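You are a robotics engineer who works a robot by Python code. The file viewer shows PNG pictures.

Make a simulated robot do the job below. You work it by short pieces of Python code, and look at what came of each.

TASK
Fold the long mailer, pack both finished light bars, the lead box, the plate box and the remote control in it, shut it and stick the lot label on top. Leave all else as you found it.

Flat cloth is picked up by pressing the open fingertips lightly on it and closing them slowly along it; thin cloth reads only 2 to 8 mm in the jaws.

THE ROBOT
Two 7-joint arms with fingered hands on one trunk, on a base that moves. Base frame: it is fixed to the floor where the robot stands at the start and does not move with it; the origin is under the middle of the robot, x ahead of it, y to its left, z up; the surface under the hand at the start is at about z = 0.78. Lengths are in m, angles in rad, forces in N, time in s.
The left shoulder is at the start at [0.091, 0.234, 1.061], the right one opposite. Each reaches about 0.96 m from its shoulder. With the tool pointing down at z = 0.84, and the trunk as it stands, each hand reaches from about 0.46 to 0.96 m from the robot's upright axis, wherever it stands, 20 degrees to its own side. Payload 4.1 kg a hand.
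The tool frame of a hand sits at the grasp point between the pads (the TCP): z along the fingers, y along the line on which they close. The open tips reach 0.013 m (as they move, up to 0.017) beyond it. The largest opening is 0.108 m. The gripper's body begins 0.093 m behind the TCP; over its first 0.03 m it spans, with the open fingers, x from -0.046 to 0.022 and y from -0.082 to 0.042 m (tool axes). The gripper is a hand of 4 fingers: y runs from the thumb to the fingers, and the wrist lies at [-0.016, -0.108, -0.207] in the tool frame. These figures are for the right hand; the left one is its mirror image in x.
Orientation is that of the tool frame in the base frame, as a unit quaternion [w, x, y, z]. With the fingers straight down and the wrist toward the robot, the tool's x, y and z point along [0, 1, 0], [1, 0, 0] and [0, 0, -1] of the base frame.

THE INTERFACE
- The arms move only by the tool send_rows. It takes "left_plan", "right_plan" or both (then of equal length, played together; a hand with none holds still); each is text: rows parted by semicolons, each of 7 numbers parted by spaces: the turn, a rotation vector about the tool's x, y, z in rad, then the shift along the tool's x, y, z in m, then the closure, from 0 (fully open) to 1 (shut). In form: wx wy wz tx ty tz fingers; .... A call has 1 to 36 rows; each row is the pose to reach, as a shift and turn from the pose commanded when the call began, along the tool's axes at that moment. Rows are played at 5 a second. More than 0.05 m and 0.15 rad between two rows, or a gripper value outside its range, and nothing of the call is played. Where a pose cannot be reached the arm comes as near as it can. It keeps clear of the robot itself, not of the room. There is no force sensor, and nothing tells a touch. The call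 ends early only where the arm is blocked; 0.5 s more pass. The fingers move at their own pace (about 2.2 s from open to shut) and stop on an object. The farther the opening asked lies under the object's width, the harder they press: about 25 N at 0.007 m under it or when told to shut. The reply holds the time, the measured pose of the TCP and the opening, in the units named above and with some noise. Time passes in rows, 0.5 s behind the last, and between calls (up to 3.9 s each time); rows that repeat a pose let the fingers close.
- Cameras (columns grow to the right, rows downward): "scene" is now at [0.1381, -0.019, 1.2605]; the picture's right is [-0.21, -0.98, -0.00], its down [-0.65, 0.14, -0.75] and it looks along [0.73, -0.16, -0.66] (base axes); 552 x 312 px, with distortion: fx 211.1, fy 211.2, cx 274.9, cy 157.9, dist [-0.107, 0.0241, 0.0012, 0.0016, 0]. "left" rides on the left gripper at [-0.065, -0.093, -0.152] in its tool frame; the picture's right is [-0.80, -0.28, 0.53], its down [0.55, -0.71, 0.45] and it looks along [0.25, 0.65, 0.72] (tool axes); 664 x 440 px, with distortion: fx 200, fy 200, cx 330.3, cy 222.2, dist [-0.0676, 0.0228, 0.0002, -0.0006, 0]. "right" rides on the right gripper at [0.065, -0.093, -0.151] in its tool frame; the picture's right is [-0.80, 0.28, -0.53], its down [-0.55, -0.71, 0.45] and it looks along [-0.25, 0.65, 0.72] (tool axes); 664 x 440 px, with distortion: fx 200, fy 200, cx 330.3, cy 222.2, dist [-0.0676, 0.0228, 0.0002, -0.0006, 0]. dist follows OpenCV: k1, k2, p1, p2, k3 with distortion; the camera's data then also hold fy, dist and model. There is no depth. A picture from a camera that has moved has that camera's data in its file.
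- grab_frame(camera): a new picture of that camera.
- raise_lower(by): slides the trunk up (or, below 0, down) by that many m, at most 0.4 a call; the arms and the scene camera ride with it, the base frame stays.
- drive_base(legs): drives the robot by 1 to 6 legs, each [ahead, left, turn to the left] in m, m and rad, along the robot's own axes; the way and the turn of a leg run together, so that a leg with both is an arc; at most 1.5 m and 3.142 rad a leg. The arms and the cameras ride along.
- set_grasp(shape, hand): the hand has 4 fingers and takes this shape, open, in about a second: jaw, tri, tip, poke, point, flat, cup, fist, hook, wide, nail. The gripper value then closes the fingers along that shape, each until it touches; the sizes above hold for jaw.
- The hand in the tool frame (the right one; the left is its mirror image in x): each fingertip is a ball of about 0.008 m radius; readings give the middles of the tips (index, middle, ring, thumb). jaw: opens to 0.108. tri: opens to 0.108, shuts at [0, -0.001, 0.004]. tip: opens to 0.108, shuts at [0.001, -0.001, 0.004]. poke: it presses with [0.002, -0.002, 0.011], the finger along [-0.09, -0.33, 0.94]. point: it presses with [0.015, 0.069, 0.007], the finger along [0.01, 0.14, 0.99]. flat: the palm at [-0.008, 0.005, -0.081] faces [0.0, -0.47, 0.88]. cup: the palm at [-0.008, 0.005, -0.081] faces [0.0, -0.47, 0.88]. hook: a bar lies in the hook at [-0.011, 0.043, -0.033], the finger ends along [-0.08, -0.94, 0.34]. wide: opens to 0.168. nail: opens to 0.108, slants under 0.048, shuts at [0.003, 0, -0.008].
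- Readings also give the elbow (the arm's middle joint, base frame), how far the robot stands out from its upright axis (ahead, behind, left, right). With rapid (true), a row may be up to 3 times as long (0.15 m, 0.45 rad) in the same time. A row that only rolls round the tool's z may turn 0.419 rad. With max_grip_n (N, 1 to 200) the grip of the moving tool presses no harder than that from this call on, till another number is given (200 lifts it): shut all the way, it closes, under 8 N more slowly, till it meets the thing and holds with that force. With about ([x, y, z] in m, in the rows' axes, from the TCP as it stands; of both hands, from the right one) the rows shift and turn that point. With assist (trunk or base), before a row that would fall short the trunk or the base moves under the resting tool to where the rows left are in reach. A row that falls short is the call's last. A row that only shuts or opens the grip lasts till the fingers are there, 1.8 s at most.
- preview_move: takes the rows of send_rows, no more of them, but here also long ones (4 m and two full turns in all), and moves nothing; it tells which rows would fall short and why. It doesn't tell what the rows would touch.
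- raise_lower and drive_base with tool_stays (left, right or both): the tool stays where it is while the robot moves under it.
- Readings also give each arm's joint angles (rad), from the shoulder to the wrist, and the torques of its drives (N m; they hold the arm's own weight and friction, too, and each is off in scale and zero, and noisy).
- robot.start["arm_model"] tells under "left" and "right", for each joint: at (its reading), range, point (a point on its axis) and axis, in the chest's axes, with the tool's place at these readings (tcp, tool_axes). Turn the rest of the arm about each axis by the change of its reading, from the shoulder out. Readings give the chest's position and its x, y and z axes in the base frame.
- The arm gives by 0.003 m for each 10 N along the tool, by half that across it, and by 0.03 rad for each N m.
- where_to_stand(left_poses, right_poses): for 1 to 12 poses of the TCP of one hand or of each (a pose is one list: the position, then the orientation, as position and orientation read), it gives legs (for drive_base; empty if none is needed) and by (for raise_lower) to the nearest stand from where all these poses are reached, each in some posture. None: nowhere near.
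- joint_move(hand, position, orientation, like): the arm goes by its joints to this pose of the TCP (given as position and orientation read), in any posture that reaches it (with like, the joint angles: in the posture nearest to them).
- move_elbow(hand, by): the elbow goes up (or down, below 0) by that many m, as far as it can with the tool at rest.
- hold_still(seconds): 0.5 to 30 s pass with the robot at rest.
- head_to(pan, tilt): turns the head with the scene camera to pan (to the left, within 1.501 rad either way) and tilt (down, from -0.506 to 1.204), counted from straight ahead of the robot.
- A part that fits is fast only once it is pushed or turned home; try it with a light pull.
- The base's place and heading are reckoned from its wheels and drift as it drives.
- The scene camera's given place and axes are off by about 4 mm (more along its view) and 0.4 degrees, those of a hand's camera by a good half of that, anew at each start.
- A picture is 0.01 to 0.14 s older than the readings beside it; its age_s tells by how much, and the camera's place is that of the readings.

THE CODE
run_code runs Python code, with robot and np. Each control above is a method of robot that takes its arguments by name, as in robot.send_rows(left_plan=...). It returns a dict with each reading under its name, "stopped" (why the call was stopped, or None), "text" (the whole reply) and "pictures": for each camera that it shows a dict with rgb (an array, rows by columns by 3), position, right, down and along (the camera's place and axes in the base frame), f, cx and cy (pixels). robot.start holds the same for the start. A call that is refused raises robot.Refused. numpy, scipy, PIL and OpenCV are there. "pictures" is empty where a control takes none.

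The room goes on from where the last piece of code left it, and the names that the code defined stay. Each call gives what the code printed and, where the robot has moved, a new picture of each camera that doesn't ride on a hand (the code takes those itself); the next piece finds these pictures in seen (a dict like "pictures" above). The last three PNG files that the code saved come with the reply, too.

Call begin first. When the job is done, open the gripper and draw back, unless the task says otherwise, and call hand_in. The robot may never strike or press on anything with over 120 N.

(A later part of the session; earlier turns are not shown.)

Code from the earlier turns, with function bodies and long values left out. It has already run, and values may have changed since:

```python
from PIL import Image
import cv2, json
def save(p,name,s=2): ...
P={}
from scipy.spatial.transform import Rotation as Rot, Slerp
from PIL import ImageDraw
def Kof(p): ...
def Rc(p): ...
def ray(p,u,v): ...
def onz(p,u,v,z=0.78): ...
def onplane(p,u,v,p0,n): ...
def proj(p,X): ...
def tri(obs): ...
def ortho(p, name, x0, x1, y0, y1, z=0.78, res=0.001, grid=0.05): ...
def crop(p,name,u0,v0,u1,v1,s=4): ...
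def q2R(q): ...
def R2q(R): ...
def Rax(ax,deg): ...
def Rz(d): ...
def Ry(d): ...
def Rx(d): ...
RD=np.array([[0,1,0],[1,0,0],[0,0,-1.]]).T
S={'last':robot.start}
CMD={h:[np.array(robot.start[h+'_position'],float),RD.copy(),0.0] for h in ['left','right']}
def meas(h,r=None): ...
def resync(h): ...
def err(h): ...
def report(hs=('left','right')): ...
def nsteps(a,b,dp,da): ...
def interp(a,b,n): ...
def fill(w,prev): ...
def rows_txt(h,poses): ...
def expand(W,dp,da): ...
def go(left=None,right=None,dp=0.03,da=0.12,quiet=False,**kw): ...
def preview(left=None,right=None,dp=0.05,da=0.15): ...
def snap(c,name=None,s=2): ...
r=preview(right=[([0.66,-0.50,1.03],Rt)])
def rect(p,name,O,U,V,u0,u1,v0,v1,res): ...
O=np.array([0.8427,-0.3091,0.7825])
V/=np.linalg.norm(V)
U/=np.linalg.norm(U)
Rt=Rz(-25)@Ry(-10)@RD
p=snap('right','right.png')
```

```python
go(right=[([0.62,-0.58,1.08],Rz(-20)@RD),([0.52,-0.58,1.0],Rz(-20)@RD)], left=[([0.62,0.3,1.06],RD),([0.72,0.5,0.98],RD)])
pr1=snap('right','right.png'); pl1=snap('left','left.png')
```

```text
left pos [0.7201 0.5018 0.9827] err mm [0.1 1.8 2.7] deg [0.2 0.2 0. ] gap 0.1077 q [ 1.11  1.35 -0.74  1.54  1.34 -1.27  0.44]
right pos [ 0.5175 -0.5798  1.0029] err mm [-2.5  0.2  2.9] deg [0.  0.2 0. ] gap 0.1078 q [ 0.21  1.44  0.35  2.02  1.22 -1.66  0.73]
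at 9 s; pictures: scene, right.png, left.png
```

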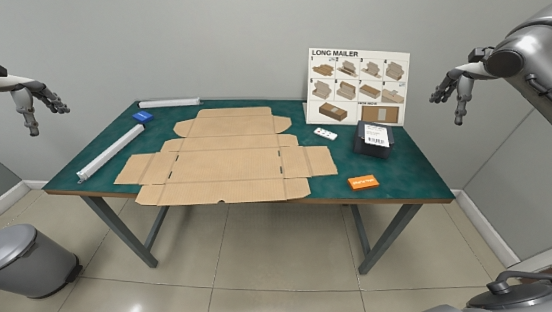

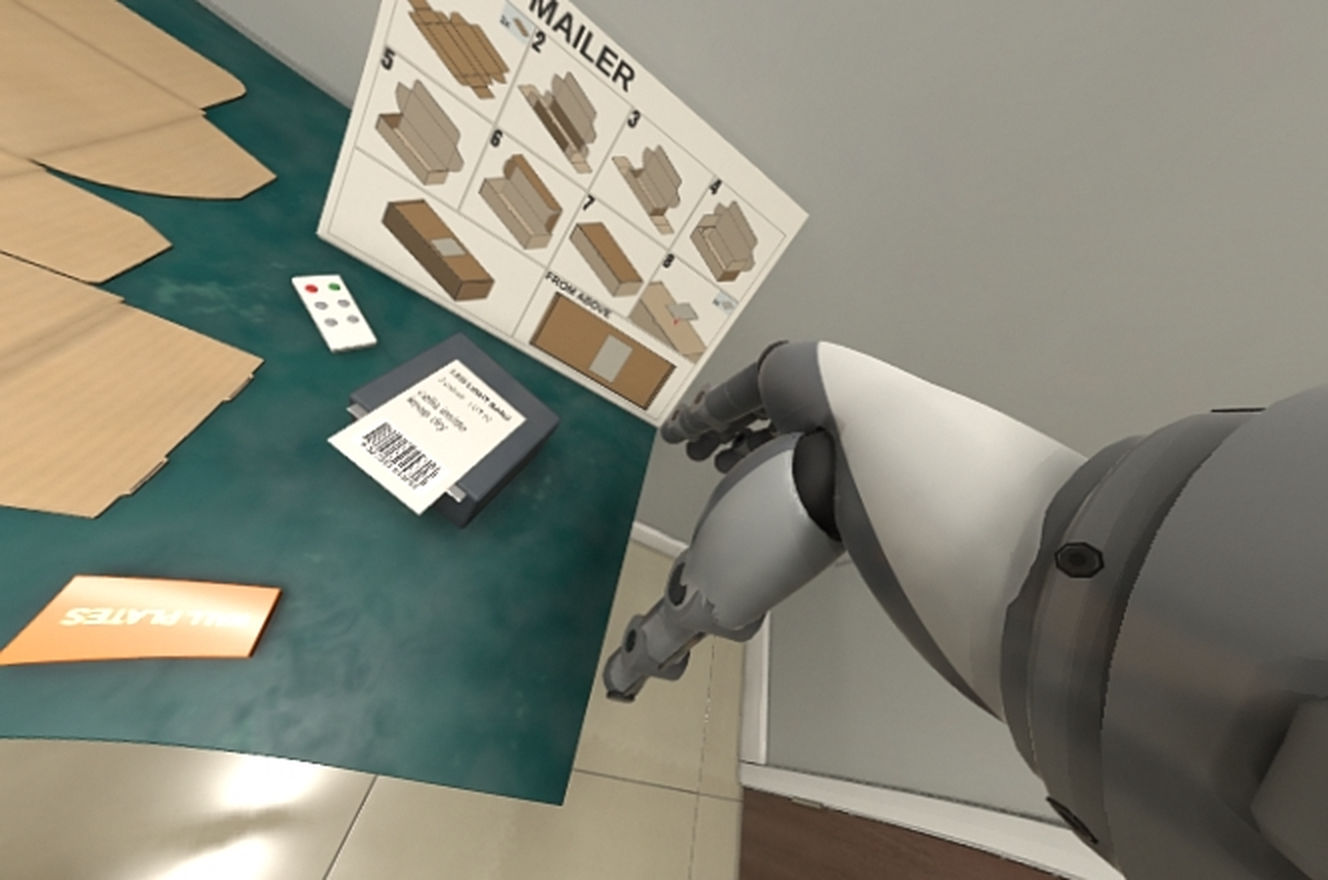

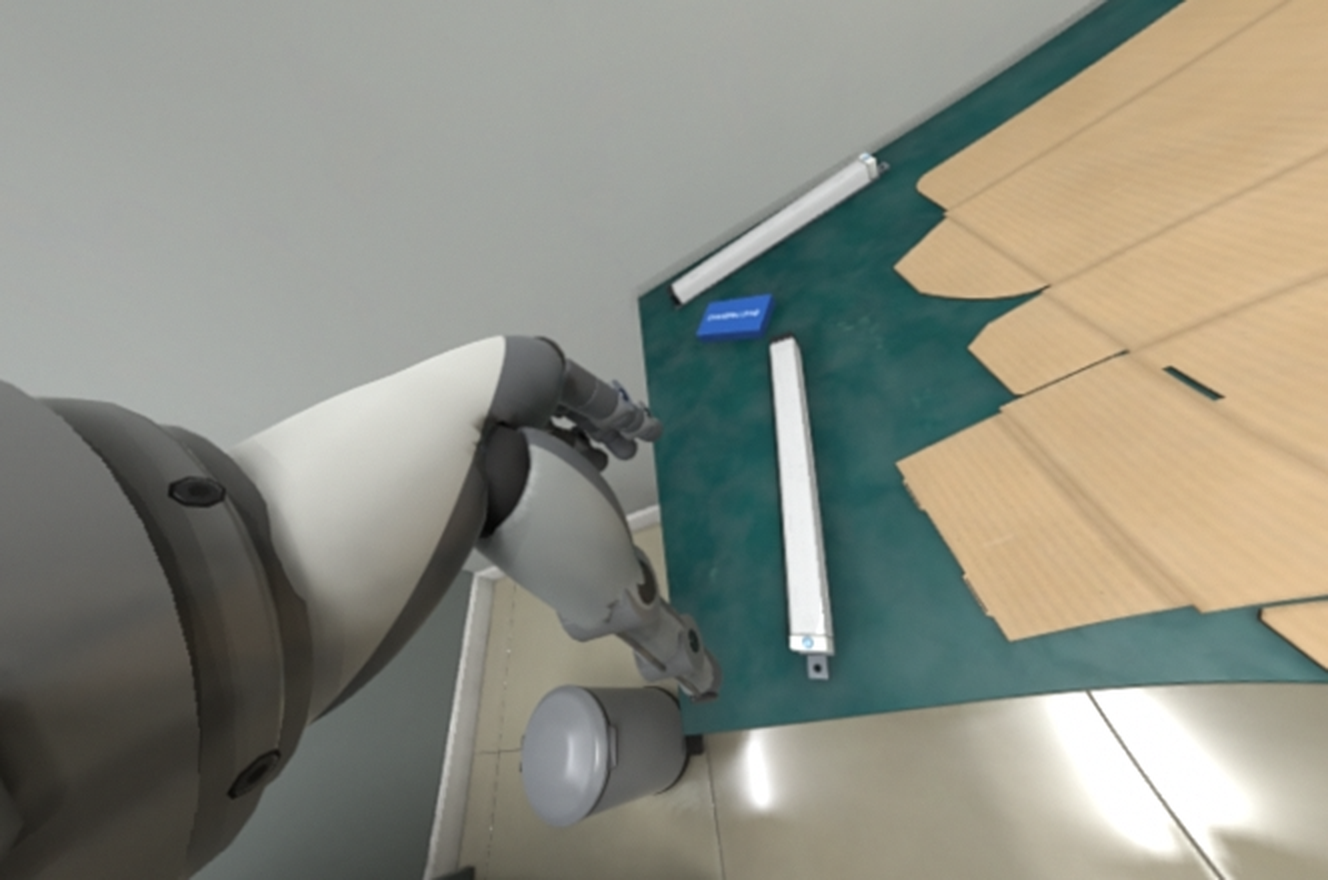

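```python
go(right=[([0.60,-0.36,0.93],Rz(-7)@RD)], left=[([0.66,0.40,0.93],Rz(-7)@RD)])
pr2=snap('right','right.png'); pl2=snap('left')
ortho(pr2,'o_right.png',0.45,0.95,-0.4,0.0,z=0.783,res=0.0004)
ortho(pl2,'o_left.png',0.5,1.0,0.05,0.45,z=0.783,res=0.0004)
```

```text
left pos [0.6593 0.4014 0.9317] err mm [-0.7  1.4  1.7] deg [ 0.2 -0.   0. ] gap 0.1077 q [ 0.95  1.42 -0.72  1.95  1.26 -1.21  0.68]
right pos [ 0.5993 -0.36    0.9304] err mm [-0.7  0.   0.4] deg [-0.2  0.2  0.3] gap 0.1078 q [ 0.71  1.2  -0.34  2.22  1.02 -1.68  1.  ]
at 12 s; pictures: scene, right.png, o_right.png, o_left.png
```

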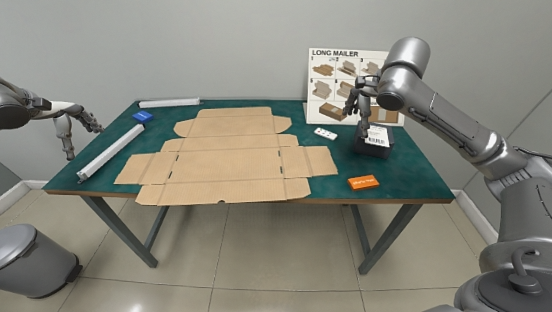

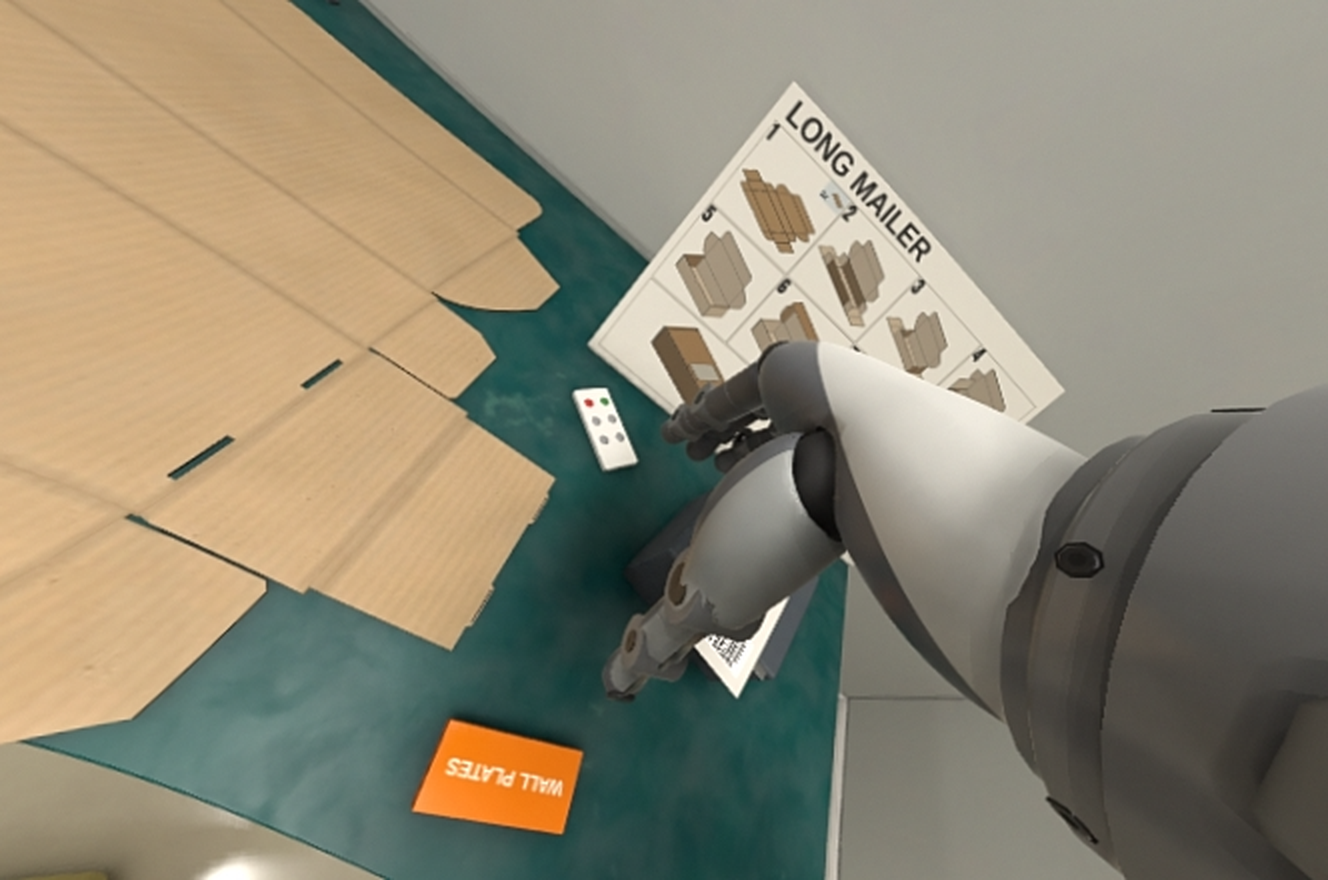

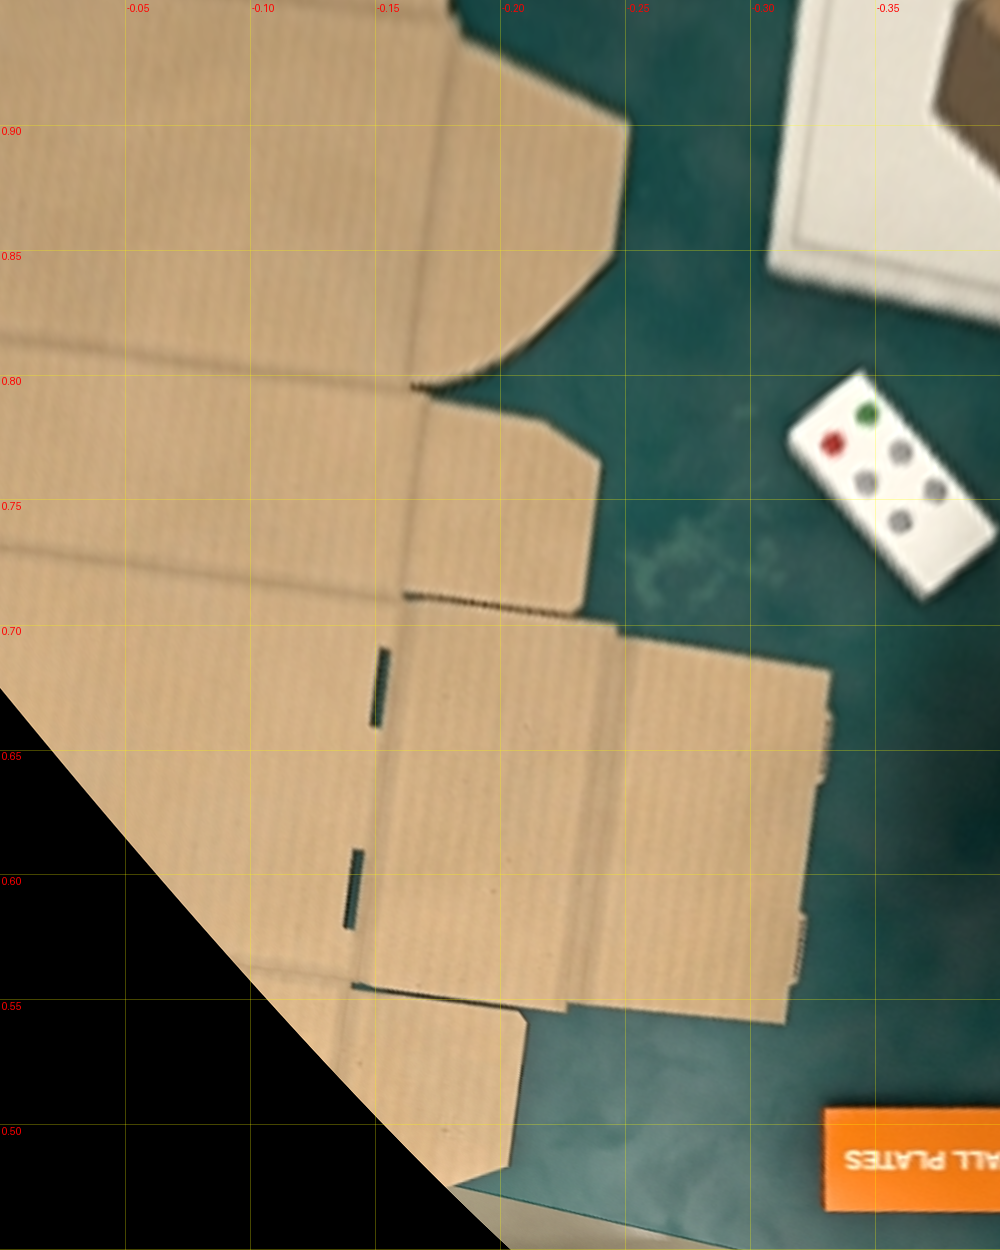

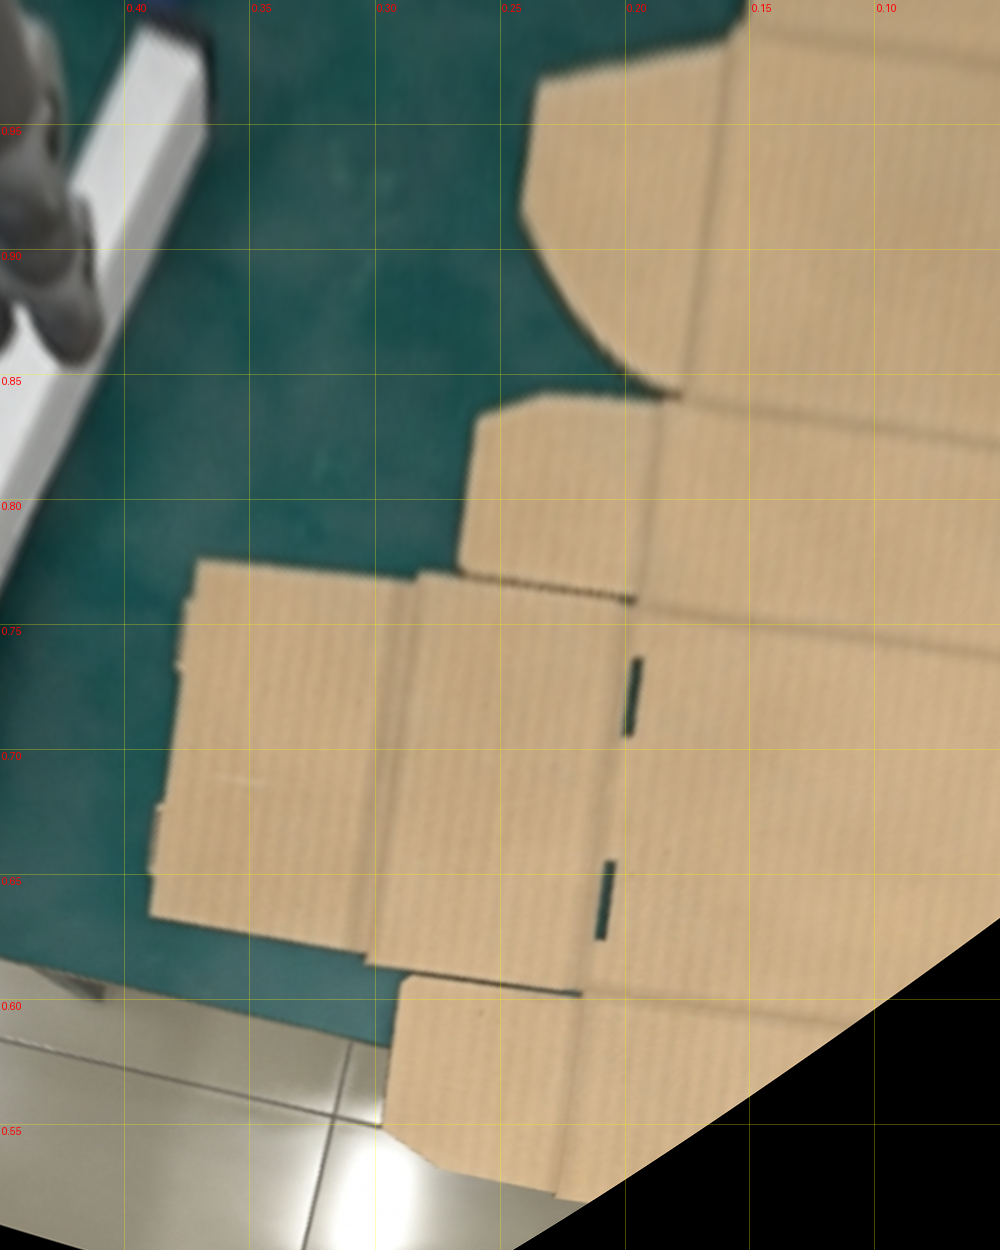

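```python
BC=np.array([0.657,0.028,0.78]); BY=-7.4
def BR(): return Rz(BY)
def B(u,v,w=0): return BC+BR()@np.array([u,v,w],float)
def toB(X): return (np.array(X)-BC)@BR()
def boxrect(p,name,u0,u1,v0,v1,w=0.003,res=0.0007,grid=0.05):
    im=rect(p,None,B(0,0,w),BR()@[0,-1,0],BR()@[1,0,0],-v1,-v0,u0,u1,res)
    d=ImageDraw.Draw(im,'RGBA')
    if grid:
        for x in np.arange(np.ceil(u0/grid)*grid,u1,grid):
            d.line([(0,(u1-x)/res),(im.width,(u1-x)/res)],fill=(255,255,0,70)); d.text((2,(u1-x)/res),'%.2f'%x,fill=(255,0,0,255))
        for y in np.arange(np.ceil(v0/grid)*grid,v1,grid):
            d.line([((v1-y)/res,0),((v1-y)/res,im.height)],fill=(255,255,0,70)); d.text(((v1-y)/res+2,2),'%.2f'%y,fill=(255,0,0,255))
    if name: im.save(name)
    return im
boxrect(pr2,'b1.png',-0.2,0.42,-0.4,0.1,res=0.0005)
Rt=Rz(80)@RD
print(preview(right=[([0.5,-0.25,1.05],Rz(30)@RD),([0.42,-0.05,1.08],Rt)])['text'])
```

```text
every row is in reach
right fingertips at the last pose, as now bent (base frame): [[0.42, 0.013, 1.078], [0.439, 0.01, 1.078], [0.457, 0.007, 1.082], [0.415, -0.11, 1.08]]
at 12 s; pictures: scene, b1.png
```

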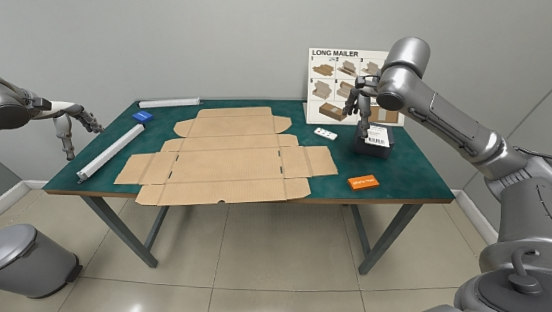

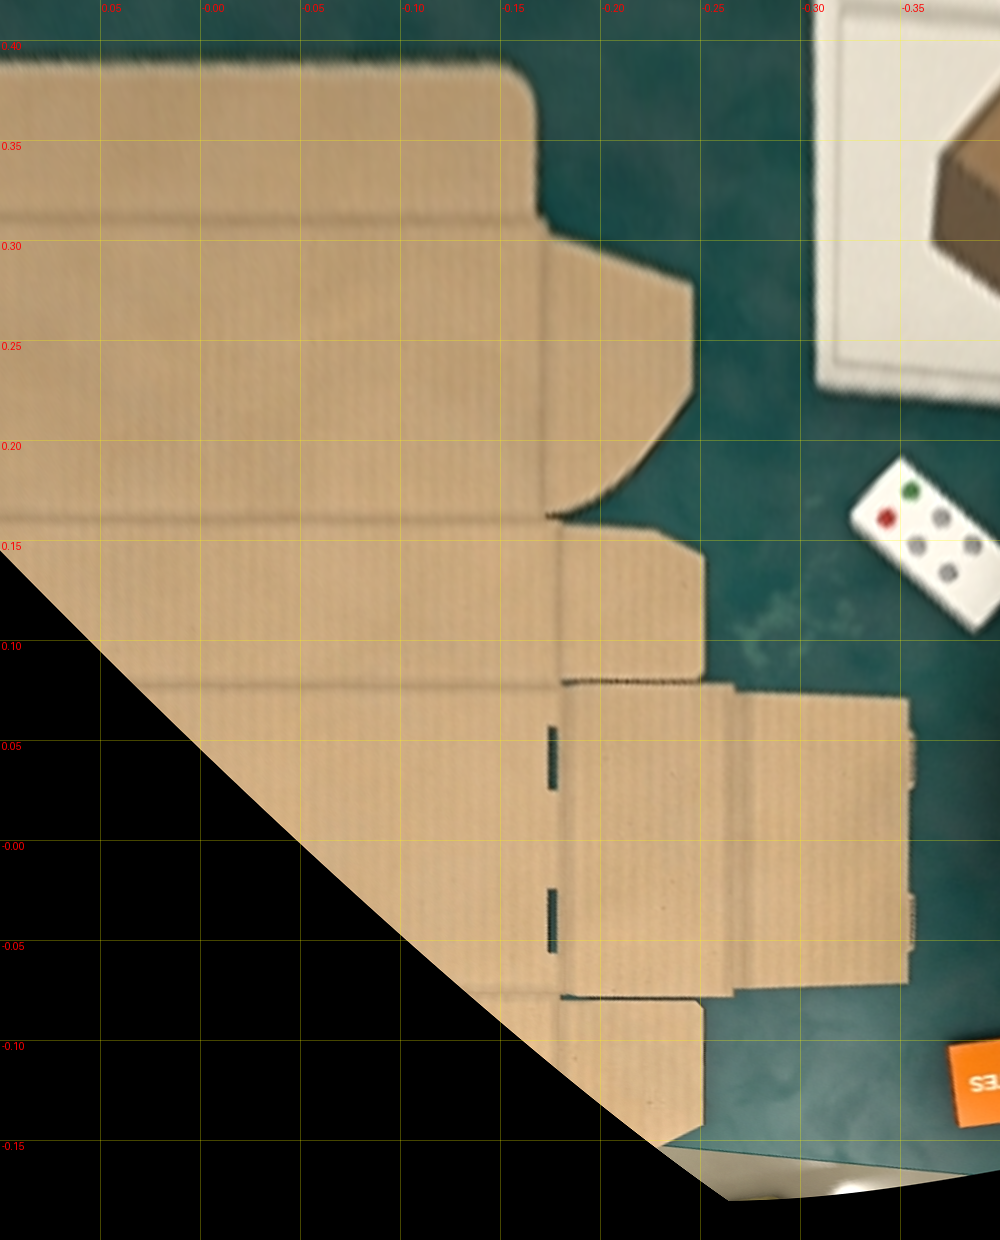

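```python
go(right=[([0.5,-0.25,1.05],Rz(30)@RD),([0.40,-0.02,1.13],Rz(90)@RD)])
r=robot.head_to(pan=-0.1,tilt=0.35); S['last']=r
def shape(h,s):
    r=robot.set_grasp(shape=s,hand=h); S['last']=r; CMD[h][2]=0.0; return r
def handview(h,cam='scene',x=0.0):
    p=snap(cam); T,R=meas(h)
    im=rect(p,None,T+R[:,0]*x,-R[:,1],-R[:,2],-0.14,0.14,-0.03,0.17,0.0005)
    d=ImageDraw.Draw(im,'RGBA')
    for y in np.arange(-0.12,0.13,0.02):
        d.line([((0.14-y)/0.0005,0),((0.14-y)/0.0005,im.height)],fill=(255,255,0,60)); d.text(((0.14-y)/0.0005,2),'%d'%round(y*1000),fill=(255,0,0,255))
    for z in np.arange(-0.16,0.03,0.02):
        d.line([(0,(0.17+z)/0.0005),(im.width,(0.17+z)/0.0005)],fill=(255,255,0,60)); d.text((2,(0.17+z)/0.0005),'%d'%round(z*1000),fill=(255,0,0,255))
    return im
def sheet(ims,name,nc=3):
    w=max(i.width for i in ims);h=max(i.height for i in ims); nr=(len(ims)+nc-1)//nc
    s=Image.new('RGB',(w*nc,h*nr))
    for k,i in enumerate(ims): s.paste(i,((k%nc)*w,(k//nc)*h))
    s.save(name)
def grip(h,g,n=2,**kw):
    return go(**{h:[(None,None,g)]*n},quiet=True,**kw)
ims=[]
for sh,gs in [('jaw',[0,0.5,1]),('nail',[0.4,0.7,1]),('poke',[0]),('point',[0]),('flat',[0])]:
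    shape('right',sh)
    for g in gs:
        grip('right',g); ims.append(handview('right',x=0.005)); print(sh,g,S['last']['right_finger_gap'],S['last']['right_fingertips'])
sheet(ims,'hands.png')
```

```text
right pos [ 0.3986 -0.0204  1.1335] err mm [-1.4 -0.4  3.5] deg [-0.2 -0.2  0.1] gap 0.1078 q [ 1.51  0.73 -0.32  2.19  2.02 -1.66  0.38]
jaw 0 0.1078 [[0.0094, 0.0608, 0.0042], [-0.0103, 0.0619, 0.004], [-0.0287, 0.0621, -0.0001], [-0.0065, -0.0617, 0.002]]
jaw 0.5 0.0541 [[0.0083, 0.035, 0.0036], [-0.0099, 0.0337, 0.0038], [-0.0267, 0.0353, 0.0006], [-0.0032, -0.0346, 0.0028]]
jaw 1 0.0 [[0.0075, 0.0045, 0.0048], [-0.0102, 0.0012, 0.0032], [-0.0271, 0.0039, -0.0001], [0.0018, -0.0044, 0.0023]]
nail 0.4 0.0651 [[-0.0002, 0.0391, 0.0006], [-0.01, -0.0038, -0.0512], [-0.0271, -0.0086, -0.0603], [-0.0047, -0.039, -0.0007]]
nail 0.7 0.0298 [[0.003, 0.0196, -0.0084], [-0.0096, -0.0038, -0.0517], [-0.0271, -0.0082, -0.0615], [0.0001, -0.024, -0.0092]]
nail 1 0.0 [[0.0041, 0.0039, -0.0076], [-0.0093, -0.0037, -0.0554], [-0.0279, -0.0069, -0.0636], [0.0034, -0.0058, -0.0102]]
poke 0 0.0 [[0.0029, 0.0004, 0.0032], [-0.0083, -0.0037, -0.0513], [-0.0272, -0.0083, -0.0592], [0.0063, -0.0037, -0.0453]]
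point 0 0.0 [[0.0158, 0.0681, -0.0002], [-0.0111, -0.0083, -0.0568], [-0.0265, -0.0103, -0.0676], [0.0105, 0.0352, -0.03]]
flat 0 0.1039 [[0.0135, 0.1038, -0.0274], [-0.0117, 0.1144, -0.0216], [-0.035, 0.1046, -0.0256], [0.0143, 0.0526, -0.0301]]
at 36 s; pictures: scene, hands.png
```

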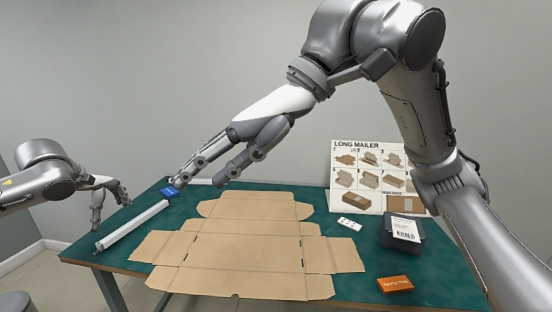

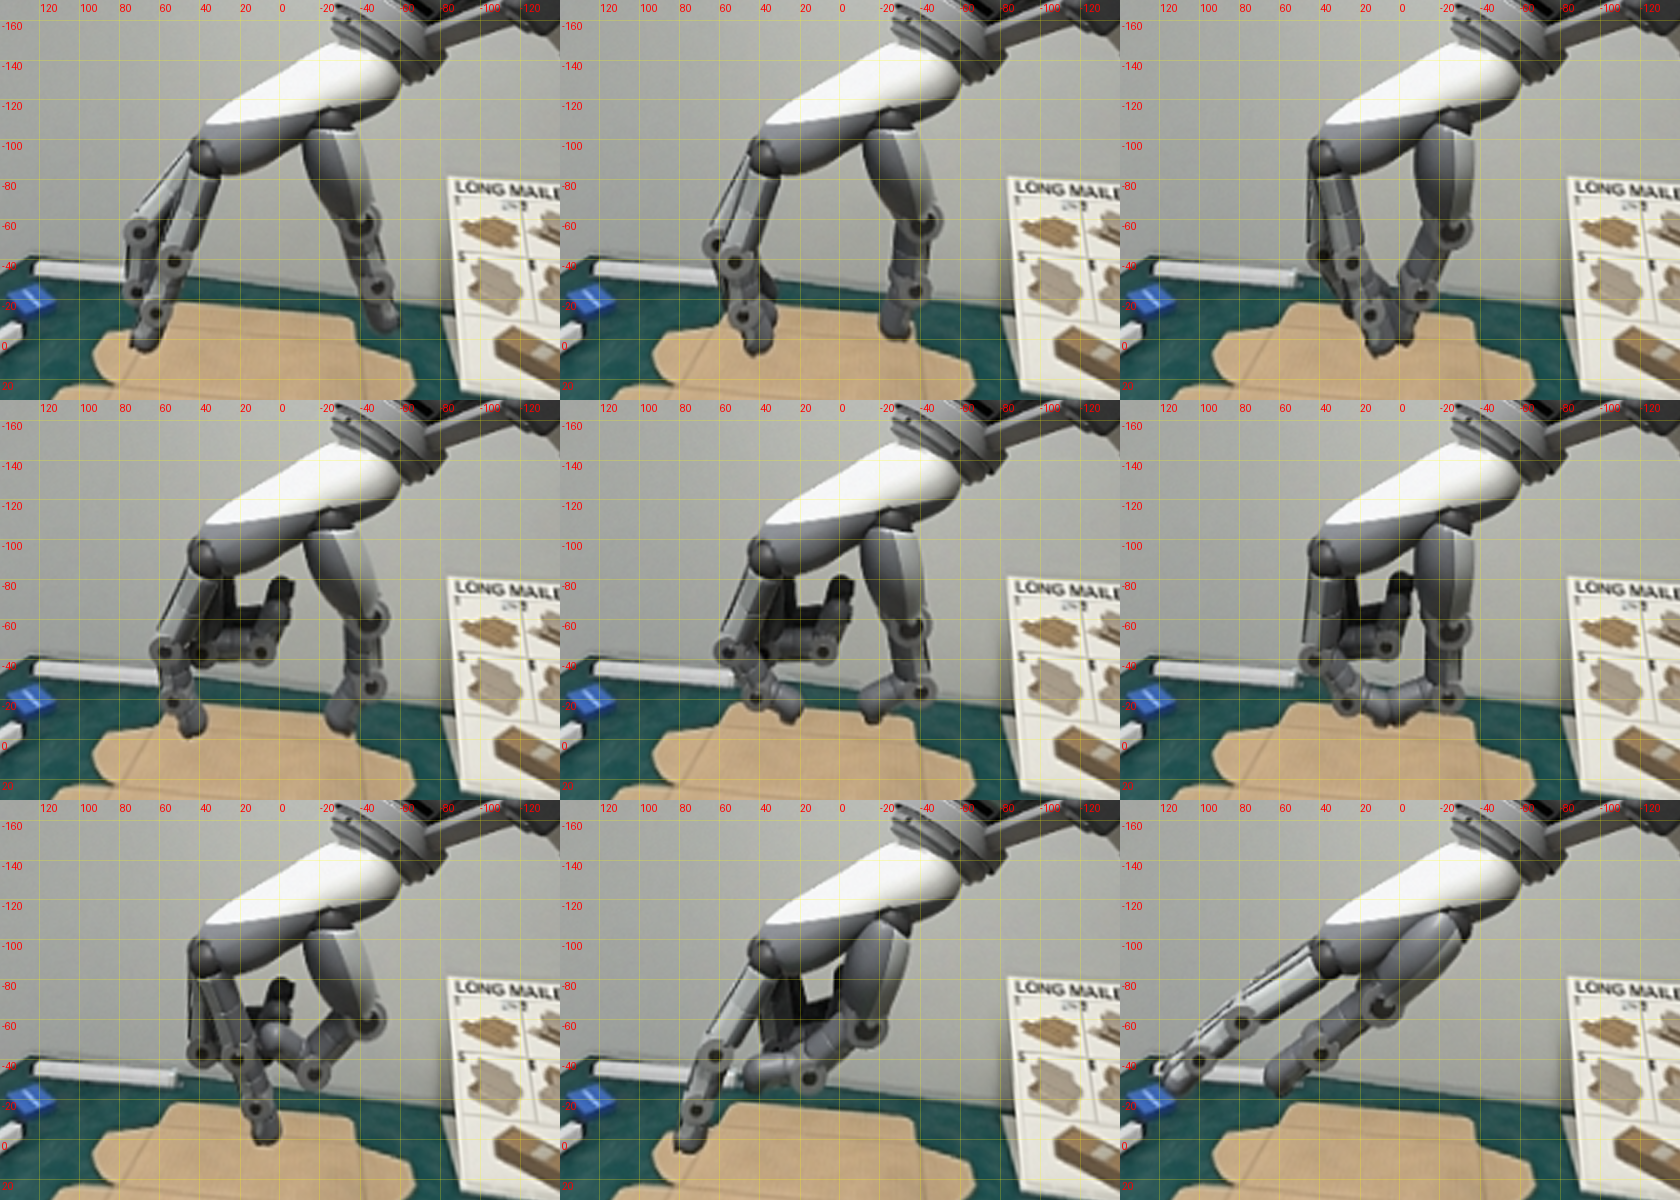

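```python
shape('right','jaw'); grip('right',1.0,max_grip_n=15)
r=robot.head_to(pan=-0.02,tilt=0.80); S['last']=r
RB=lambda yaw=0,pitch=0,roll=0: BR()@Rz(yaw)@Ry(-pitch)@Rx(roll)@RD
go(right=[(B(-0.03,-0.08,0.15),RB(60)),(B(-0.03,-0.08,0.03),RB(60))])
def probe(h,d,step,n,stop=None):
    d=np.array(d,float); out=[]
    for k in range(n):
        go(**{h:[(CMD[h][0]+d*step,)]*2},quiet=True)
        e,a=err(h); r=S['last']
        print(np.round(toB(CMD[h][0])*1000,1),'err',np.round(e@BR()*1000,1),'deg',np.round(a,1),'tq',np.array(r[h+'_joint torques']),'tip',np.round(np.array(r[h+'_fingertips'])[[0,3]].ravel()*1000,1))
        if stop and -(e@d)>stop: break
probe('right',[0,0,-1],0.002,9)
```

```text
right pos [ 0.6154 -0.0469  0.8093] err mm [-1.5  0.6 -0.7] deg [-0.1  0.1 -0. ] gap 0.0001 q [ 0.94  0.7  -0.78  2.04  1.03 -1.35  0.39]
[-30. -80.  28.] err [-1.1  0.  -0.7] deg [-0.1  0.1 -0. ] tq [22.18  6.13  8.5   2.83 -1.03  0.64 -0.09] tip [10.9  2.7  4.2  2.1 -3.9  2.6]
[-30. -80.  26.] err [ 0.2 -0.5  0.9] deg [-0.1  0.1 -0. ] tq [22.2   6.21  8.48  2.92 -1.05  0.64 -0.09] tip [10.9  2.7  4.2  2.1 -3.9  2.6]
[-30. -80.  24.] err [-1.  -0.1 -0.1] deg [-0.1  0.1 -0. ] tq [22.09  6.26  8.45  2.98 -1.04  0.63 -0.09] tip [10.9  2.7  4.2  2.1 -3.9  2.6]
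[-30. -80.  22.] err [-1.2  0.1  1.3] deg [-0.1  0.1 -0. ] tq [22.    6.82  8.41  2.89 -1.01  0.64 -0.11] tip [10.9  2.7  4.2  2.1 -3.9  2.6]
[-30. -80.  20.] err [-1.3  1.   1.4] deg [-0.1  0.  -0. ] tq [21.7   6.35  8.47  2.99 -1.01  0.65 -0.09] tip [10.9  2.7  4.2  2.1 -3.9  2.6]
[-30. -80.  18.] err [-0.8  0.3  0.6] deg [-0.1  0.  -0. ] tq [21.68  6.54  8.41  3.   -1.03  0.66 -0.08] tip [10.9  2.7  4.2  1.5 -3.   2.3]
[-30. -80.  16.] err [-1.8 -0.5  0.8] deg [-0.1  0.  -0. ] tq [21.72  6.14  8.42  3.06 -1.03  0.65 -0.09] tip [10.9  2.7  4.2  1.5 -3.   2.3]
[-30. -80.  14.] err [-1.3  0.1  2.7] deg [-0.1  0.1 -0. ] tq [21.03  6.37  7.83  2.86 -0.89  0.49 -0.11] tip [10.9  2.7  4.2  1.5 -3.   2.3]
[-30. -80.  12.] err [-1.4  0.2  3.9] deg [-0.3 -0.  -0.2] tq [18.86  5.66  6.    2.39 -0.44  0.22 -0.13] tip [ 9.9  2.4  3.8  1.6 -2.9  3.2]
at 54 s; pictures: scene
```

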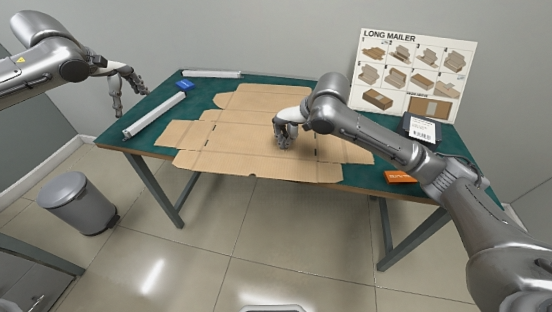

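```python
go(right=[(B(-0.03,-0.08,0.06),RB(60)),(B(-0.15,-0.36,0.22),RB(10))])
from scipy.optimize import least_squares
AM=robot.start['arm_model']
def fk(h,q,r=None):
    r=r or S['last']; m=AM[h]; R=np.eye(3); t=np.zeros(3); pts=[];axs=[]
    for i in range(7):
        p=R@np.array(m['point'][i])+t; a=R@np.array(m['axis'][i]); a/=np.linalg.norm(a); pts.append(p); axs.append(a)
        Ri=Rot.from_rotvec(a*(q[i]-m['at'][i])).as_matrix(); R=Ri@R; t=Ri@(t-p)+p
    C=np.array(r['chest axes']).T; c=np.array(r['chest position'])
    return C@(R@np.array(m['tcp'])+t)+c, C@R@np.array(m['tool_axes']).T, np.array(pts)@C.T+c, np.array(axs)@C.T
def force(h,r0,r=None,at=(0,0,0)):
    r=r or S['last']; T,R,pts,axs=fk(h,r[h+'_joint angles'],r); X=T+R@np.array(at,float)
    J=np.cross(axs,X-pts); dt=np.array(r[h+'_joint torques'])-np.array(r0[h+'_joint torques'])
    w=1/np.array([.5,.5,.3,.3,.1,.08,.06])
    return -np.linalg.lstsq(J*w[:,None],dt*w,rcond=None)[0]
print(fk('right',S['last']['right_joint angles'])[0],meas('right')[0])
scs=[snap('scene')]
for pan,tilt in [(-0.13,1.0),(0.25,0.75),(-0.1,0.8)]:
    S['last']=robot.head_to(pan=pan,tilt=tilt); scs.append(snap('scene'))
# blank outline (box frame), right half
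half=[(-0.159,-0.180),(-0.1565,-0.181),(-0.155,-0.228),(-0.142,-0.252),(-0.083,-0.252)]
segs=[((-0.142,-0.252),(-0.085,-0.252)),((-0.074,-0.275),(-0.0715,-0.354)),((-0.02,-0.354),(0.02,-0.354)),((0.0715,-0.354),(0.074,-0.275)),((0.085,-0.252),(0.142,-0.252)),((0.225,-0.246),(0.279,-0.246)),((0.279,-0.246),(0.303,-0.176)),((0.315,-0.168),(0.37,-0.168)),((0.389,-0.14),(0.389,0))]
segs+=[((a[0],-a[1]),(b[0],-b[1])) for a,b in segs]
from scipy.ndimage import map_coordinates
def edgeoff(p,a,b,n=8,w=0.003,rng=0.02):
    a=np.array(a);b=np.array(b);t=(b-a)/np.linalg.norm(b-a);nn=np.array([t[1],-t[0]]); out=[]
    im=p['rgb'][:,:,0].astype(float)
    for s in np.linspace(0.2,0.8,n):
        c=a+(b-a)*s; ds=np.arange(-rng,rng,0.0003)
        uv=proj(p,[B(*(c+nn*d),w) for d in ds])
        if np.isnan(uv).any() or uv.min()<1 or uv[:,0].max()>im.shape[1]-2 or uv[:,1].max()>im.shape[0]-2: continue
        v=map_coordinates(im,uv[:,::-1].T,order=1)
        g=map_coordinates(p['rgb'][:,:,1].astype(float),uv[:,::-1].T,order=1)
        e0,e1=v[:8].mean(),v[-8:].mean(); g0,g1=g[:8].mean(),g[-8:].mean()
        hi,lo=((e0,g0),(e1,g1)) if e0>e1 else ((e1,g1),(e0,g0))
        if not(hi[0]-hi[1]>15 and lo[1]-lo[0]>15): continue
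        m=(e0+e1)/2; k=np.where(np.diff(np.sign(v-m))!=0)[0]
        if len(k)!=1: continue
        out.append((ds[k[0]],uv[k[0]],a,nn))
    return out
for nm,p in [('pr2',pr2),('pl2',pl2),('pr1',pr1),('pl1',pl1)]+[('sc',s) for s in scs]:
    print(nm,[ (round(np.median([o[0] for o in e])*1000,1) if e else None) for e in [edgeoff(p,a,b) for a,b in segs]])
```

```text
right pos [ 0.5047 -0.2388  0.9567] err mm [ 42.8  70.9 -43.3] deg [ 0.1 -0.2 13.7] gap 0.0001 q [ 0.78  0.9  -0.13  2.52  1.2  -2.    0.93]
[ 0.501  -0.2374  0.9598] [ 0.5047 -0.2388  0.9567]
pr2 [np.float64(-0.8), np.float64(-0.2), np.float64(-0.2), np.float64(-0.2), np.float64(-0.0), np.float64(0.1), np.float64(-0.5), np.float64(-0.5), np.float64(-0.5), None, None, None, None, None, None, None, None, np.float64(-0.2)]
pl2 [None, None, None, None, None, None, None, None, np.float64(0.9), np.float64(-1.4), np.float64(1.2), np.float64(-2.3), np.float64(-2.9), np.float64(-0.5), np.float64(0.4), np.float64(-2.6), np.float64(2.2), np.float64(-2.4)]
pr1 [None, None, np.float64(1.6), np.float64(-1.4), np.float64(2.8), np.float64(3.0), np.float64(-2.0), np.float64(3.4), np.float64(-3.8), None, None, None, None, None, None, None, None, None]
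pl1 [None, None, None, None, None, None, None, None, np.float64(-2.0), None, np.float64(0.7), np.float64(0.7), np.float64(-1.7), np.float64(1.6), np.float64(2.2), np.float64(0.4), np.float64(3.6), np.float64(0.7)]
sc [np.float64(-8.1), np.float64(-6.6), np.float64(-7.8), np.float64(6.0), np.float64(-6.8), np.float64(-5.9), np.float64(3.9), np.float64(-5.9), np.float64(7.5), np.float64(-12.2), np.float64(13.3), np.float64(-12.2), np.float64(-14.3), np.float64(-10.4), np.float64(-9.2), None, np.float64(-7.4), np.float64(-10.5)]
sc [np.float64(-7.4), np.float64(-6.2), np.float64(-6.3), np.float64(6.0), np.float64(-5.1), np.float64(-4.2), np.float64(4.3), np.float64(-3.8), np.float64(5.5), np.float64(-9.2), np.float64(13.0), np.float64(-9.5), np.float64(-14.7), np.float64(-7.2), np.float64(-5.9), np.float64(-13.5), np.float64(-4.2), np.float64(-9.2)]
sc [np.float64(-9.6), np.float64(-3.2), np.float64(-9.0), np.float64(2.5), np.float64(-7.5), np.float64(-6.8), np.float64(-0.6), np.float64(-6.8), np.float64(3.9), np.float64(-13.4), np.float64(10.0), np.float64(-13.2), np.float64(-11.6), np.float64(-11.4), np.float64(-10.1), np.float64(-11.0), np.float64(-8.6), np.float64(-5.9)]
sc [np.float64(-8.0), np.float64(-5.9), np.float64(-7.1), np.float64(6.7), np.float64(-5.9), np.float64(-5.7), np.float64(5.4), np.float64(-5.6), np.float64(8.5), np.float64(-11.9), np.float64(13.6), np.float64(-12.2), np.float64(-14.6), np.float64(-10.4), np.float64(-8.4), None, np.float64(-7.1), np.float64(-12.3)]
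at 60 s; pictures: scene
```

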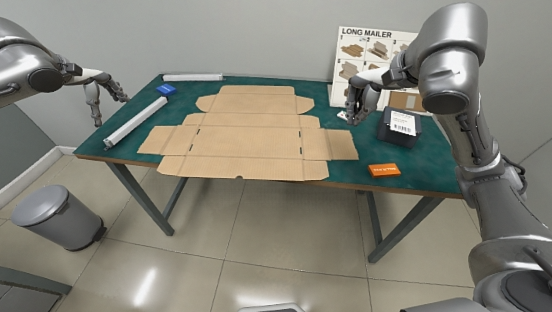

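```python
CAL={'scene':np.zeros(6),'left':np.zeros(6),'right':np.zeros(6)}
def corr(p,x):
    R=Rc(p); R2=R@Rot.from_rotvec(x[:3]).as_matrix(); q=dict(p); q['position']=np.array(p['position'])+R@x[3:]
    q['right'],q['down'],q['along']=R2[:,0],R2[:,1],R2[:,2]; return q
obs=[]
for nm,ps in [('scene',scs),('right',[pr1,pr2]),('left',[pl1,pl2])]:
    for p in ps:
        for k,(a,b) in enumerate(segs):
            for o in edgeoff(p,a,b): obs.append((nm,p,k,o))
def res(x):
    cal={'scene':x[:6],'right':x[6:12],'left':x[12:18]}; out=[]; cache={}
    for nm,p,k,(d,uv,a,nn) in obs:
        if id(p) not in cache: cache[id(p)]=corr(p,cal[nm])
        X=toB(onz(cache[id(p)],*uv,0.783))[:2]; c,s=np.cos(x[20]),np.sin(x[20])
        X=np.array([[c,s],[-s,c]])@(X-x[18:20]); out.append(((X-a)@nn)/0.001/2)
    pri=np.r_[x[:3]/0.007,x[3:6]/0.005,x[6:9]/0.003,x[9:12]/0.002,x[12:15]/0.003,x[15:18]/0.002]
    return np.r_[out,pri]
sol=least_squares(res,np.zeros(21),loss='soft_l1'); print(sol.x[:6],sol.x[6:12],sol.x[12:18],sol.x[18:],np.std(sol.fun[:-18])*2)
r=robot.send_rows(right_plan='0 0 0 0 0 0 1'); S['last']=r; print(r['text'][:300]); report(['right'])
```

```text
[ 0.0036  0.0019 -0.0051  0.0047  0.0096 -0.0028] [-0.0036 -0.0044  0.0037  0.0008 -0.0003 -0.0018] [ 0.0001  0.0001 -0.0042  0.0007  0.0014  0.0032] [-0.0001  0.0016 -0.0051] 0.6670309557118949
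time_s: 61.2
left_position: [0.6603, 0.4019, 0.9328]
left_orientation: [-0.001, 0.749, 0.663, 0.001]
left_finger_gap: 0.1077
left_shape: jaw
left_fingertips: [[-0.0091, 0.0609, 0.0042], [0.0103, 0.0623, 0.0044], [0.0284, 0.0619, -0.0004], [0.0069, -0.0606, 0.0024]]
left_joint angles: [0.988, 1.435, 
right pos [ 0.5054 -0.2384  0.9581] err mm [ 43.5  71.3 -41.9] deg [-0.1  0.1 13.7] gap 0.0001 q [ 0.78  0.9  -0.13  2.52  1.2  -2.01  0.93]
at 61 s; pictures: scene
```

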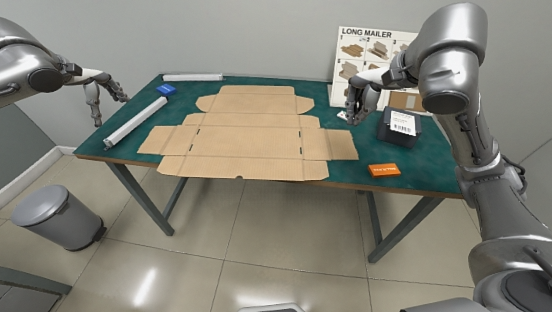

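```python
CAL={'scene':sol.x[:6].copy(),'right':sol.x[6:12].copy(),'left':sol.x[12:18].copy()}
BC=B(sol.x[18],sol.x[19]); BY+=np.degrees(sol.x[20]); print(BC,BY)
resync('right')
def snap(c,name=None,s=2):
    r=robot.grab_frame(camera=c); p=corr(r['pictures'][c],CAL[c]); P[c]=p
    if 'left_position' in r: S['last']=r
    if name: save(p,name,s)
    return p
def notes(r):
    keys=set(r.keys()); return [l for l in r['text'].split('\n') if l.split(':')[0] not in keys]
def go(left=None,right=None,dp=0.03,da=0.12,quiet=False,**kw):
    W={h:w for h,w in (('left',left),('right',right)) if w is not None}
    out=expand(W,dp,da); hs=list(W); N=len(out[hs[0]])
    for i in range(0,N,36):
        a={h+'_plan':rows_txt(h,out[h][i:i+36]) for h in hs}
        r=robot.send_rows(**a,**kw); S['last']=r
        for h in hs: CMD[h]=list(out[h][min(N,i+36)-1])
        nt=notes(r)
        if nt: print('NOTE',nt)
        big=[h for h in hs if np.linalg.norm(err(h)[0])>0.015 or np.linalg.norm(err(h)[1])>5]
        if r['stopped'] or big or any('short' in l for l in nt):
            report(hs); S['fail']=r
            for h in hs: resync(h)
            raise RuntimeError('move ended early: %s %s'%(r['stopped'],big))
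    if not quiet: report(hs)
    return True
def pv(left=None,right=None):
    W={h:w for h,w in (('left',left),('right',right)) if w is not None}
    out=expand(W,0.2,0.5)
    r=robot.preview_move(**{h+'_plan':rows_txt(h,out[h][:36]) for h in W})
    print(len(out[list(W)[0]]),'rows:',[l for l in r['text'].split('\n') if 'fingertips' not in l])
def mir(h,t): t=np.array(t,float); return t if h=='right' else t*[-1,1,1]
def tp(X,R,off,g=None): return (np.array(X)-R@np.array(off),R,g)
FLAT=np.array([-0.0117,0.1144,-0.0216])
def arc(H,e,r,phi,off=0.0095):
    e=np.array(e,float); z=np.array([0,0,1.]); f=np.radians(phi)
    return B(*(np.array(H)+r*(e*np.cos(f)+z*np.sin(f))+off*(e*np.sin(f)-z*np.cos(f))))
shape('left','flat')
fl=mir('left',FLAT)
Rl=RB(-20,38)
Hf=(-0.0765,0.10,0.002)
path=[tp(B(-0.2,0.25,0.12),RB(-10,25),fl),tp(B(-0.20,0.10,0.05),Rl,fl),tp(B(-0.20,0.10,-0.018),Rl,fl),tp(B(-0.146,0.10,-0.018),Rl,fl)]
path2=[tp(arc(Hf,(-1,0,0),0.066,a),RB(-20,38-a*0.2),fl) for a in range(0,121,15)]
pv(left=path+path2)
pv(right=[(B(0.01,-0.03,0.08),RB(70)),(B(0.01,-0.03,0.012),RB(70))])
```

```text
[0.6571 0.0296 0.78  ] -7.692298065714175
14 rows: ['left hand would fall short: row 3, 4, 5, 6, 7, 8, 9, 10, 11 (row 3: joint 1, 2, 4 at its end (1 is at the shoulder); short by 0.085 m and 0.14 rad; another posture of the arm reaches the last pose; with assist the robot looks for a place from which the rows are in reach)']
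3 rows: ['every row is in reach']
at 62 s; pictures: scene
```

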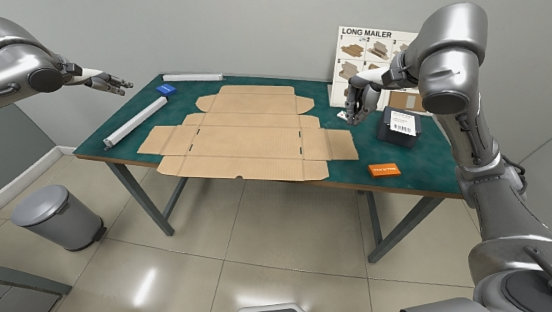

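```python
def ik(h,T,R,q0=None,dz=0,dx=0,tries=1):
    rg=np.array(AM[h]['range']); T=np.array(T)-[dx,0,dz]; best=None
    seeds=[np.array(q0 if q0 is not None else S['last'][h+'_joint angles'])]+[rg[:,0]+np.random.rand(7)*(rg[:,1]-rg[:,0]) for _ in range(tries-1)]
    mid=rg.mean(1);hw=(rg[:,1]-rg[:,0])/2
    for s in seeds:
        def f(q):
            t,r,_,_=fk(h,q); return np.r_[(t-T)*100,Rot.from_matrix(r@R.T).as_rotvec()*30,0.15*((q-mid)/hw)**3]
        o=least_squares(f,np.clip(s,rg[:,0]+1e-3,rg[:,1]-1e-3),bounds=(rg[:,0],rg[:,1]),max_nfev=40)
        e=np.linalg.norm(o.fun[:6]); 
        if best is None or o.cost<best[2]: best=(o.x,e,o.cost)
    q=best[0]; return q,best[1],np.min(np.minimum(q-rg[:,0],rg[:,1]-q))
POINT=np.array([0.0158,0.0681,-0.0002])
for nm,off,pitch in [('flat',fl,38),('point',mir('left',POINT),55)]:
  for yaw in [-20,-45]:
    for dz,dx in [(0,0),(0.12,0),(0,-0.1)]:
        T,R,_=tp(B(-0.18,0.12,-0.018),RB(yaw,pitch),off)
        q,e,m=ik('left',T,R,dz=dz,dx=dx); print(nm,yaw,dz,dx,np.round(q,2),round(e,2),round(m,2))
```

```text
flat -20 0 0 [-0.2   1.05 -0.76  2.23 -1.03 -0.42  1.69] 0.0 0.29
flat -20 0.12 0 [-0.43  0.53 -0.46  1.91 -0.71  0.03  0.97] 0.0 0.6
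flat -20 0 -0.1 [ 0.04  0.98 -0.77  2.07 -0.72 -0.38  1.49] 0.0 0.44
flat -45 0 0 [ 0.09  1.39 -0.81  2.35  1.72  0.12 -0.79] 0.0 0.16
flat -45 0.12 0 [ 0.04  1.13 -1.01  1.98  0.75  0.27 -0.09] 0.0 0.53
flat -45 0 -0.1 [ 0.23  1.19 -0.9   1.98  0.3   0.16  0.59] 0.0 0.53
point -20 0 0 [-0.38  0.5  -0.3   2.09 -0.81  0.13  1.16] 0.0 0.43
point -20 0.12 0 [-0.35  0.55 -0.5   1.98  0.5   0.21 -0.2 ] 0.0 0.53
point -20 0 -0.1 [-0.11  0.55 -0.37  1.91 -0.64  0.04  1.11] 0.0 0.6
point -45 0 0 [-0.06  1.08 -0.68  2.06  0.34  0.38  0.39] 0.0 0.45
point -45 0.12 0 [ 0.13  1.04 -1.07  1.79  0.63  0.64  0.04] 0.0 0.73
point -45 0 -0.1 [ 0.34  1.13 -0.98  1.89  0.74  0.45  0.19] 0.0 0.62
at 62 s; pictures: none, as the robot has not moved
```

```python
Hf=(-0.0765,0.13,0.002)
for yaw,pit in [(-15,12),(-30,12),(-15,0)]:
    Rl=RB(yaw,pit)
    path=[tp(B(-0.12,0.25,0.12),RB(-10,5),fl),tp(B(-0.185,0.13,0.04),Rl,fl),tp(B(-0.185,0.13,-0.02),Rl,fl),tp(B(-0.14,0.13,-0.032),Rl,fl)]
    path2=[tp(arc(Hf,(-1,0,0),0.062,a),Rl,fl) for a in range(0,121,15)]
    pv(left=path+path2)
```

```text
14 rows: ['left hand would fall short: row 2, 3, 4, 5, 6, 7, 8, 9, 10, 11, 12, 13, 14 (row 2: joint 4 at its end (1 is at the shoulder); short by 0.047 m and 0.052 rad; another posture of the arm reaches the last pose; with assist the robot looks for a place from which the rows are in reach)']
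14 rows: ['left hand would fall short: row 2, 3, 4, 5, 6, 7, 8, 9, 10, 11, 12 (row 2: joint 4 at its end (1 is at the shoulder); short by 0.047 m and 0.052 rad; another posture of the arm reaches the last pose; with assist the robot looks for a place from which the rows are in reach)']
14 rows: ['left hand would fall short: row 2, 3, 4, 5, 6, 7, 8, 9, 10, 11, 12, 13 (row 2: joint 4 at its end (1 is at the shoulder); short by 0.047 m and 0.052 rad; another posture of the arm reaches the last pose; with assist the robot looks for a place from which the rows are in reach)']
at 62 s; pictures: scene
```

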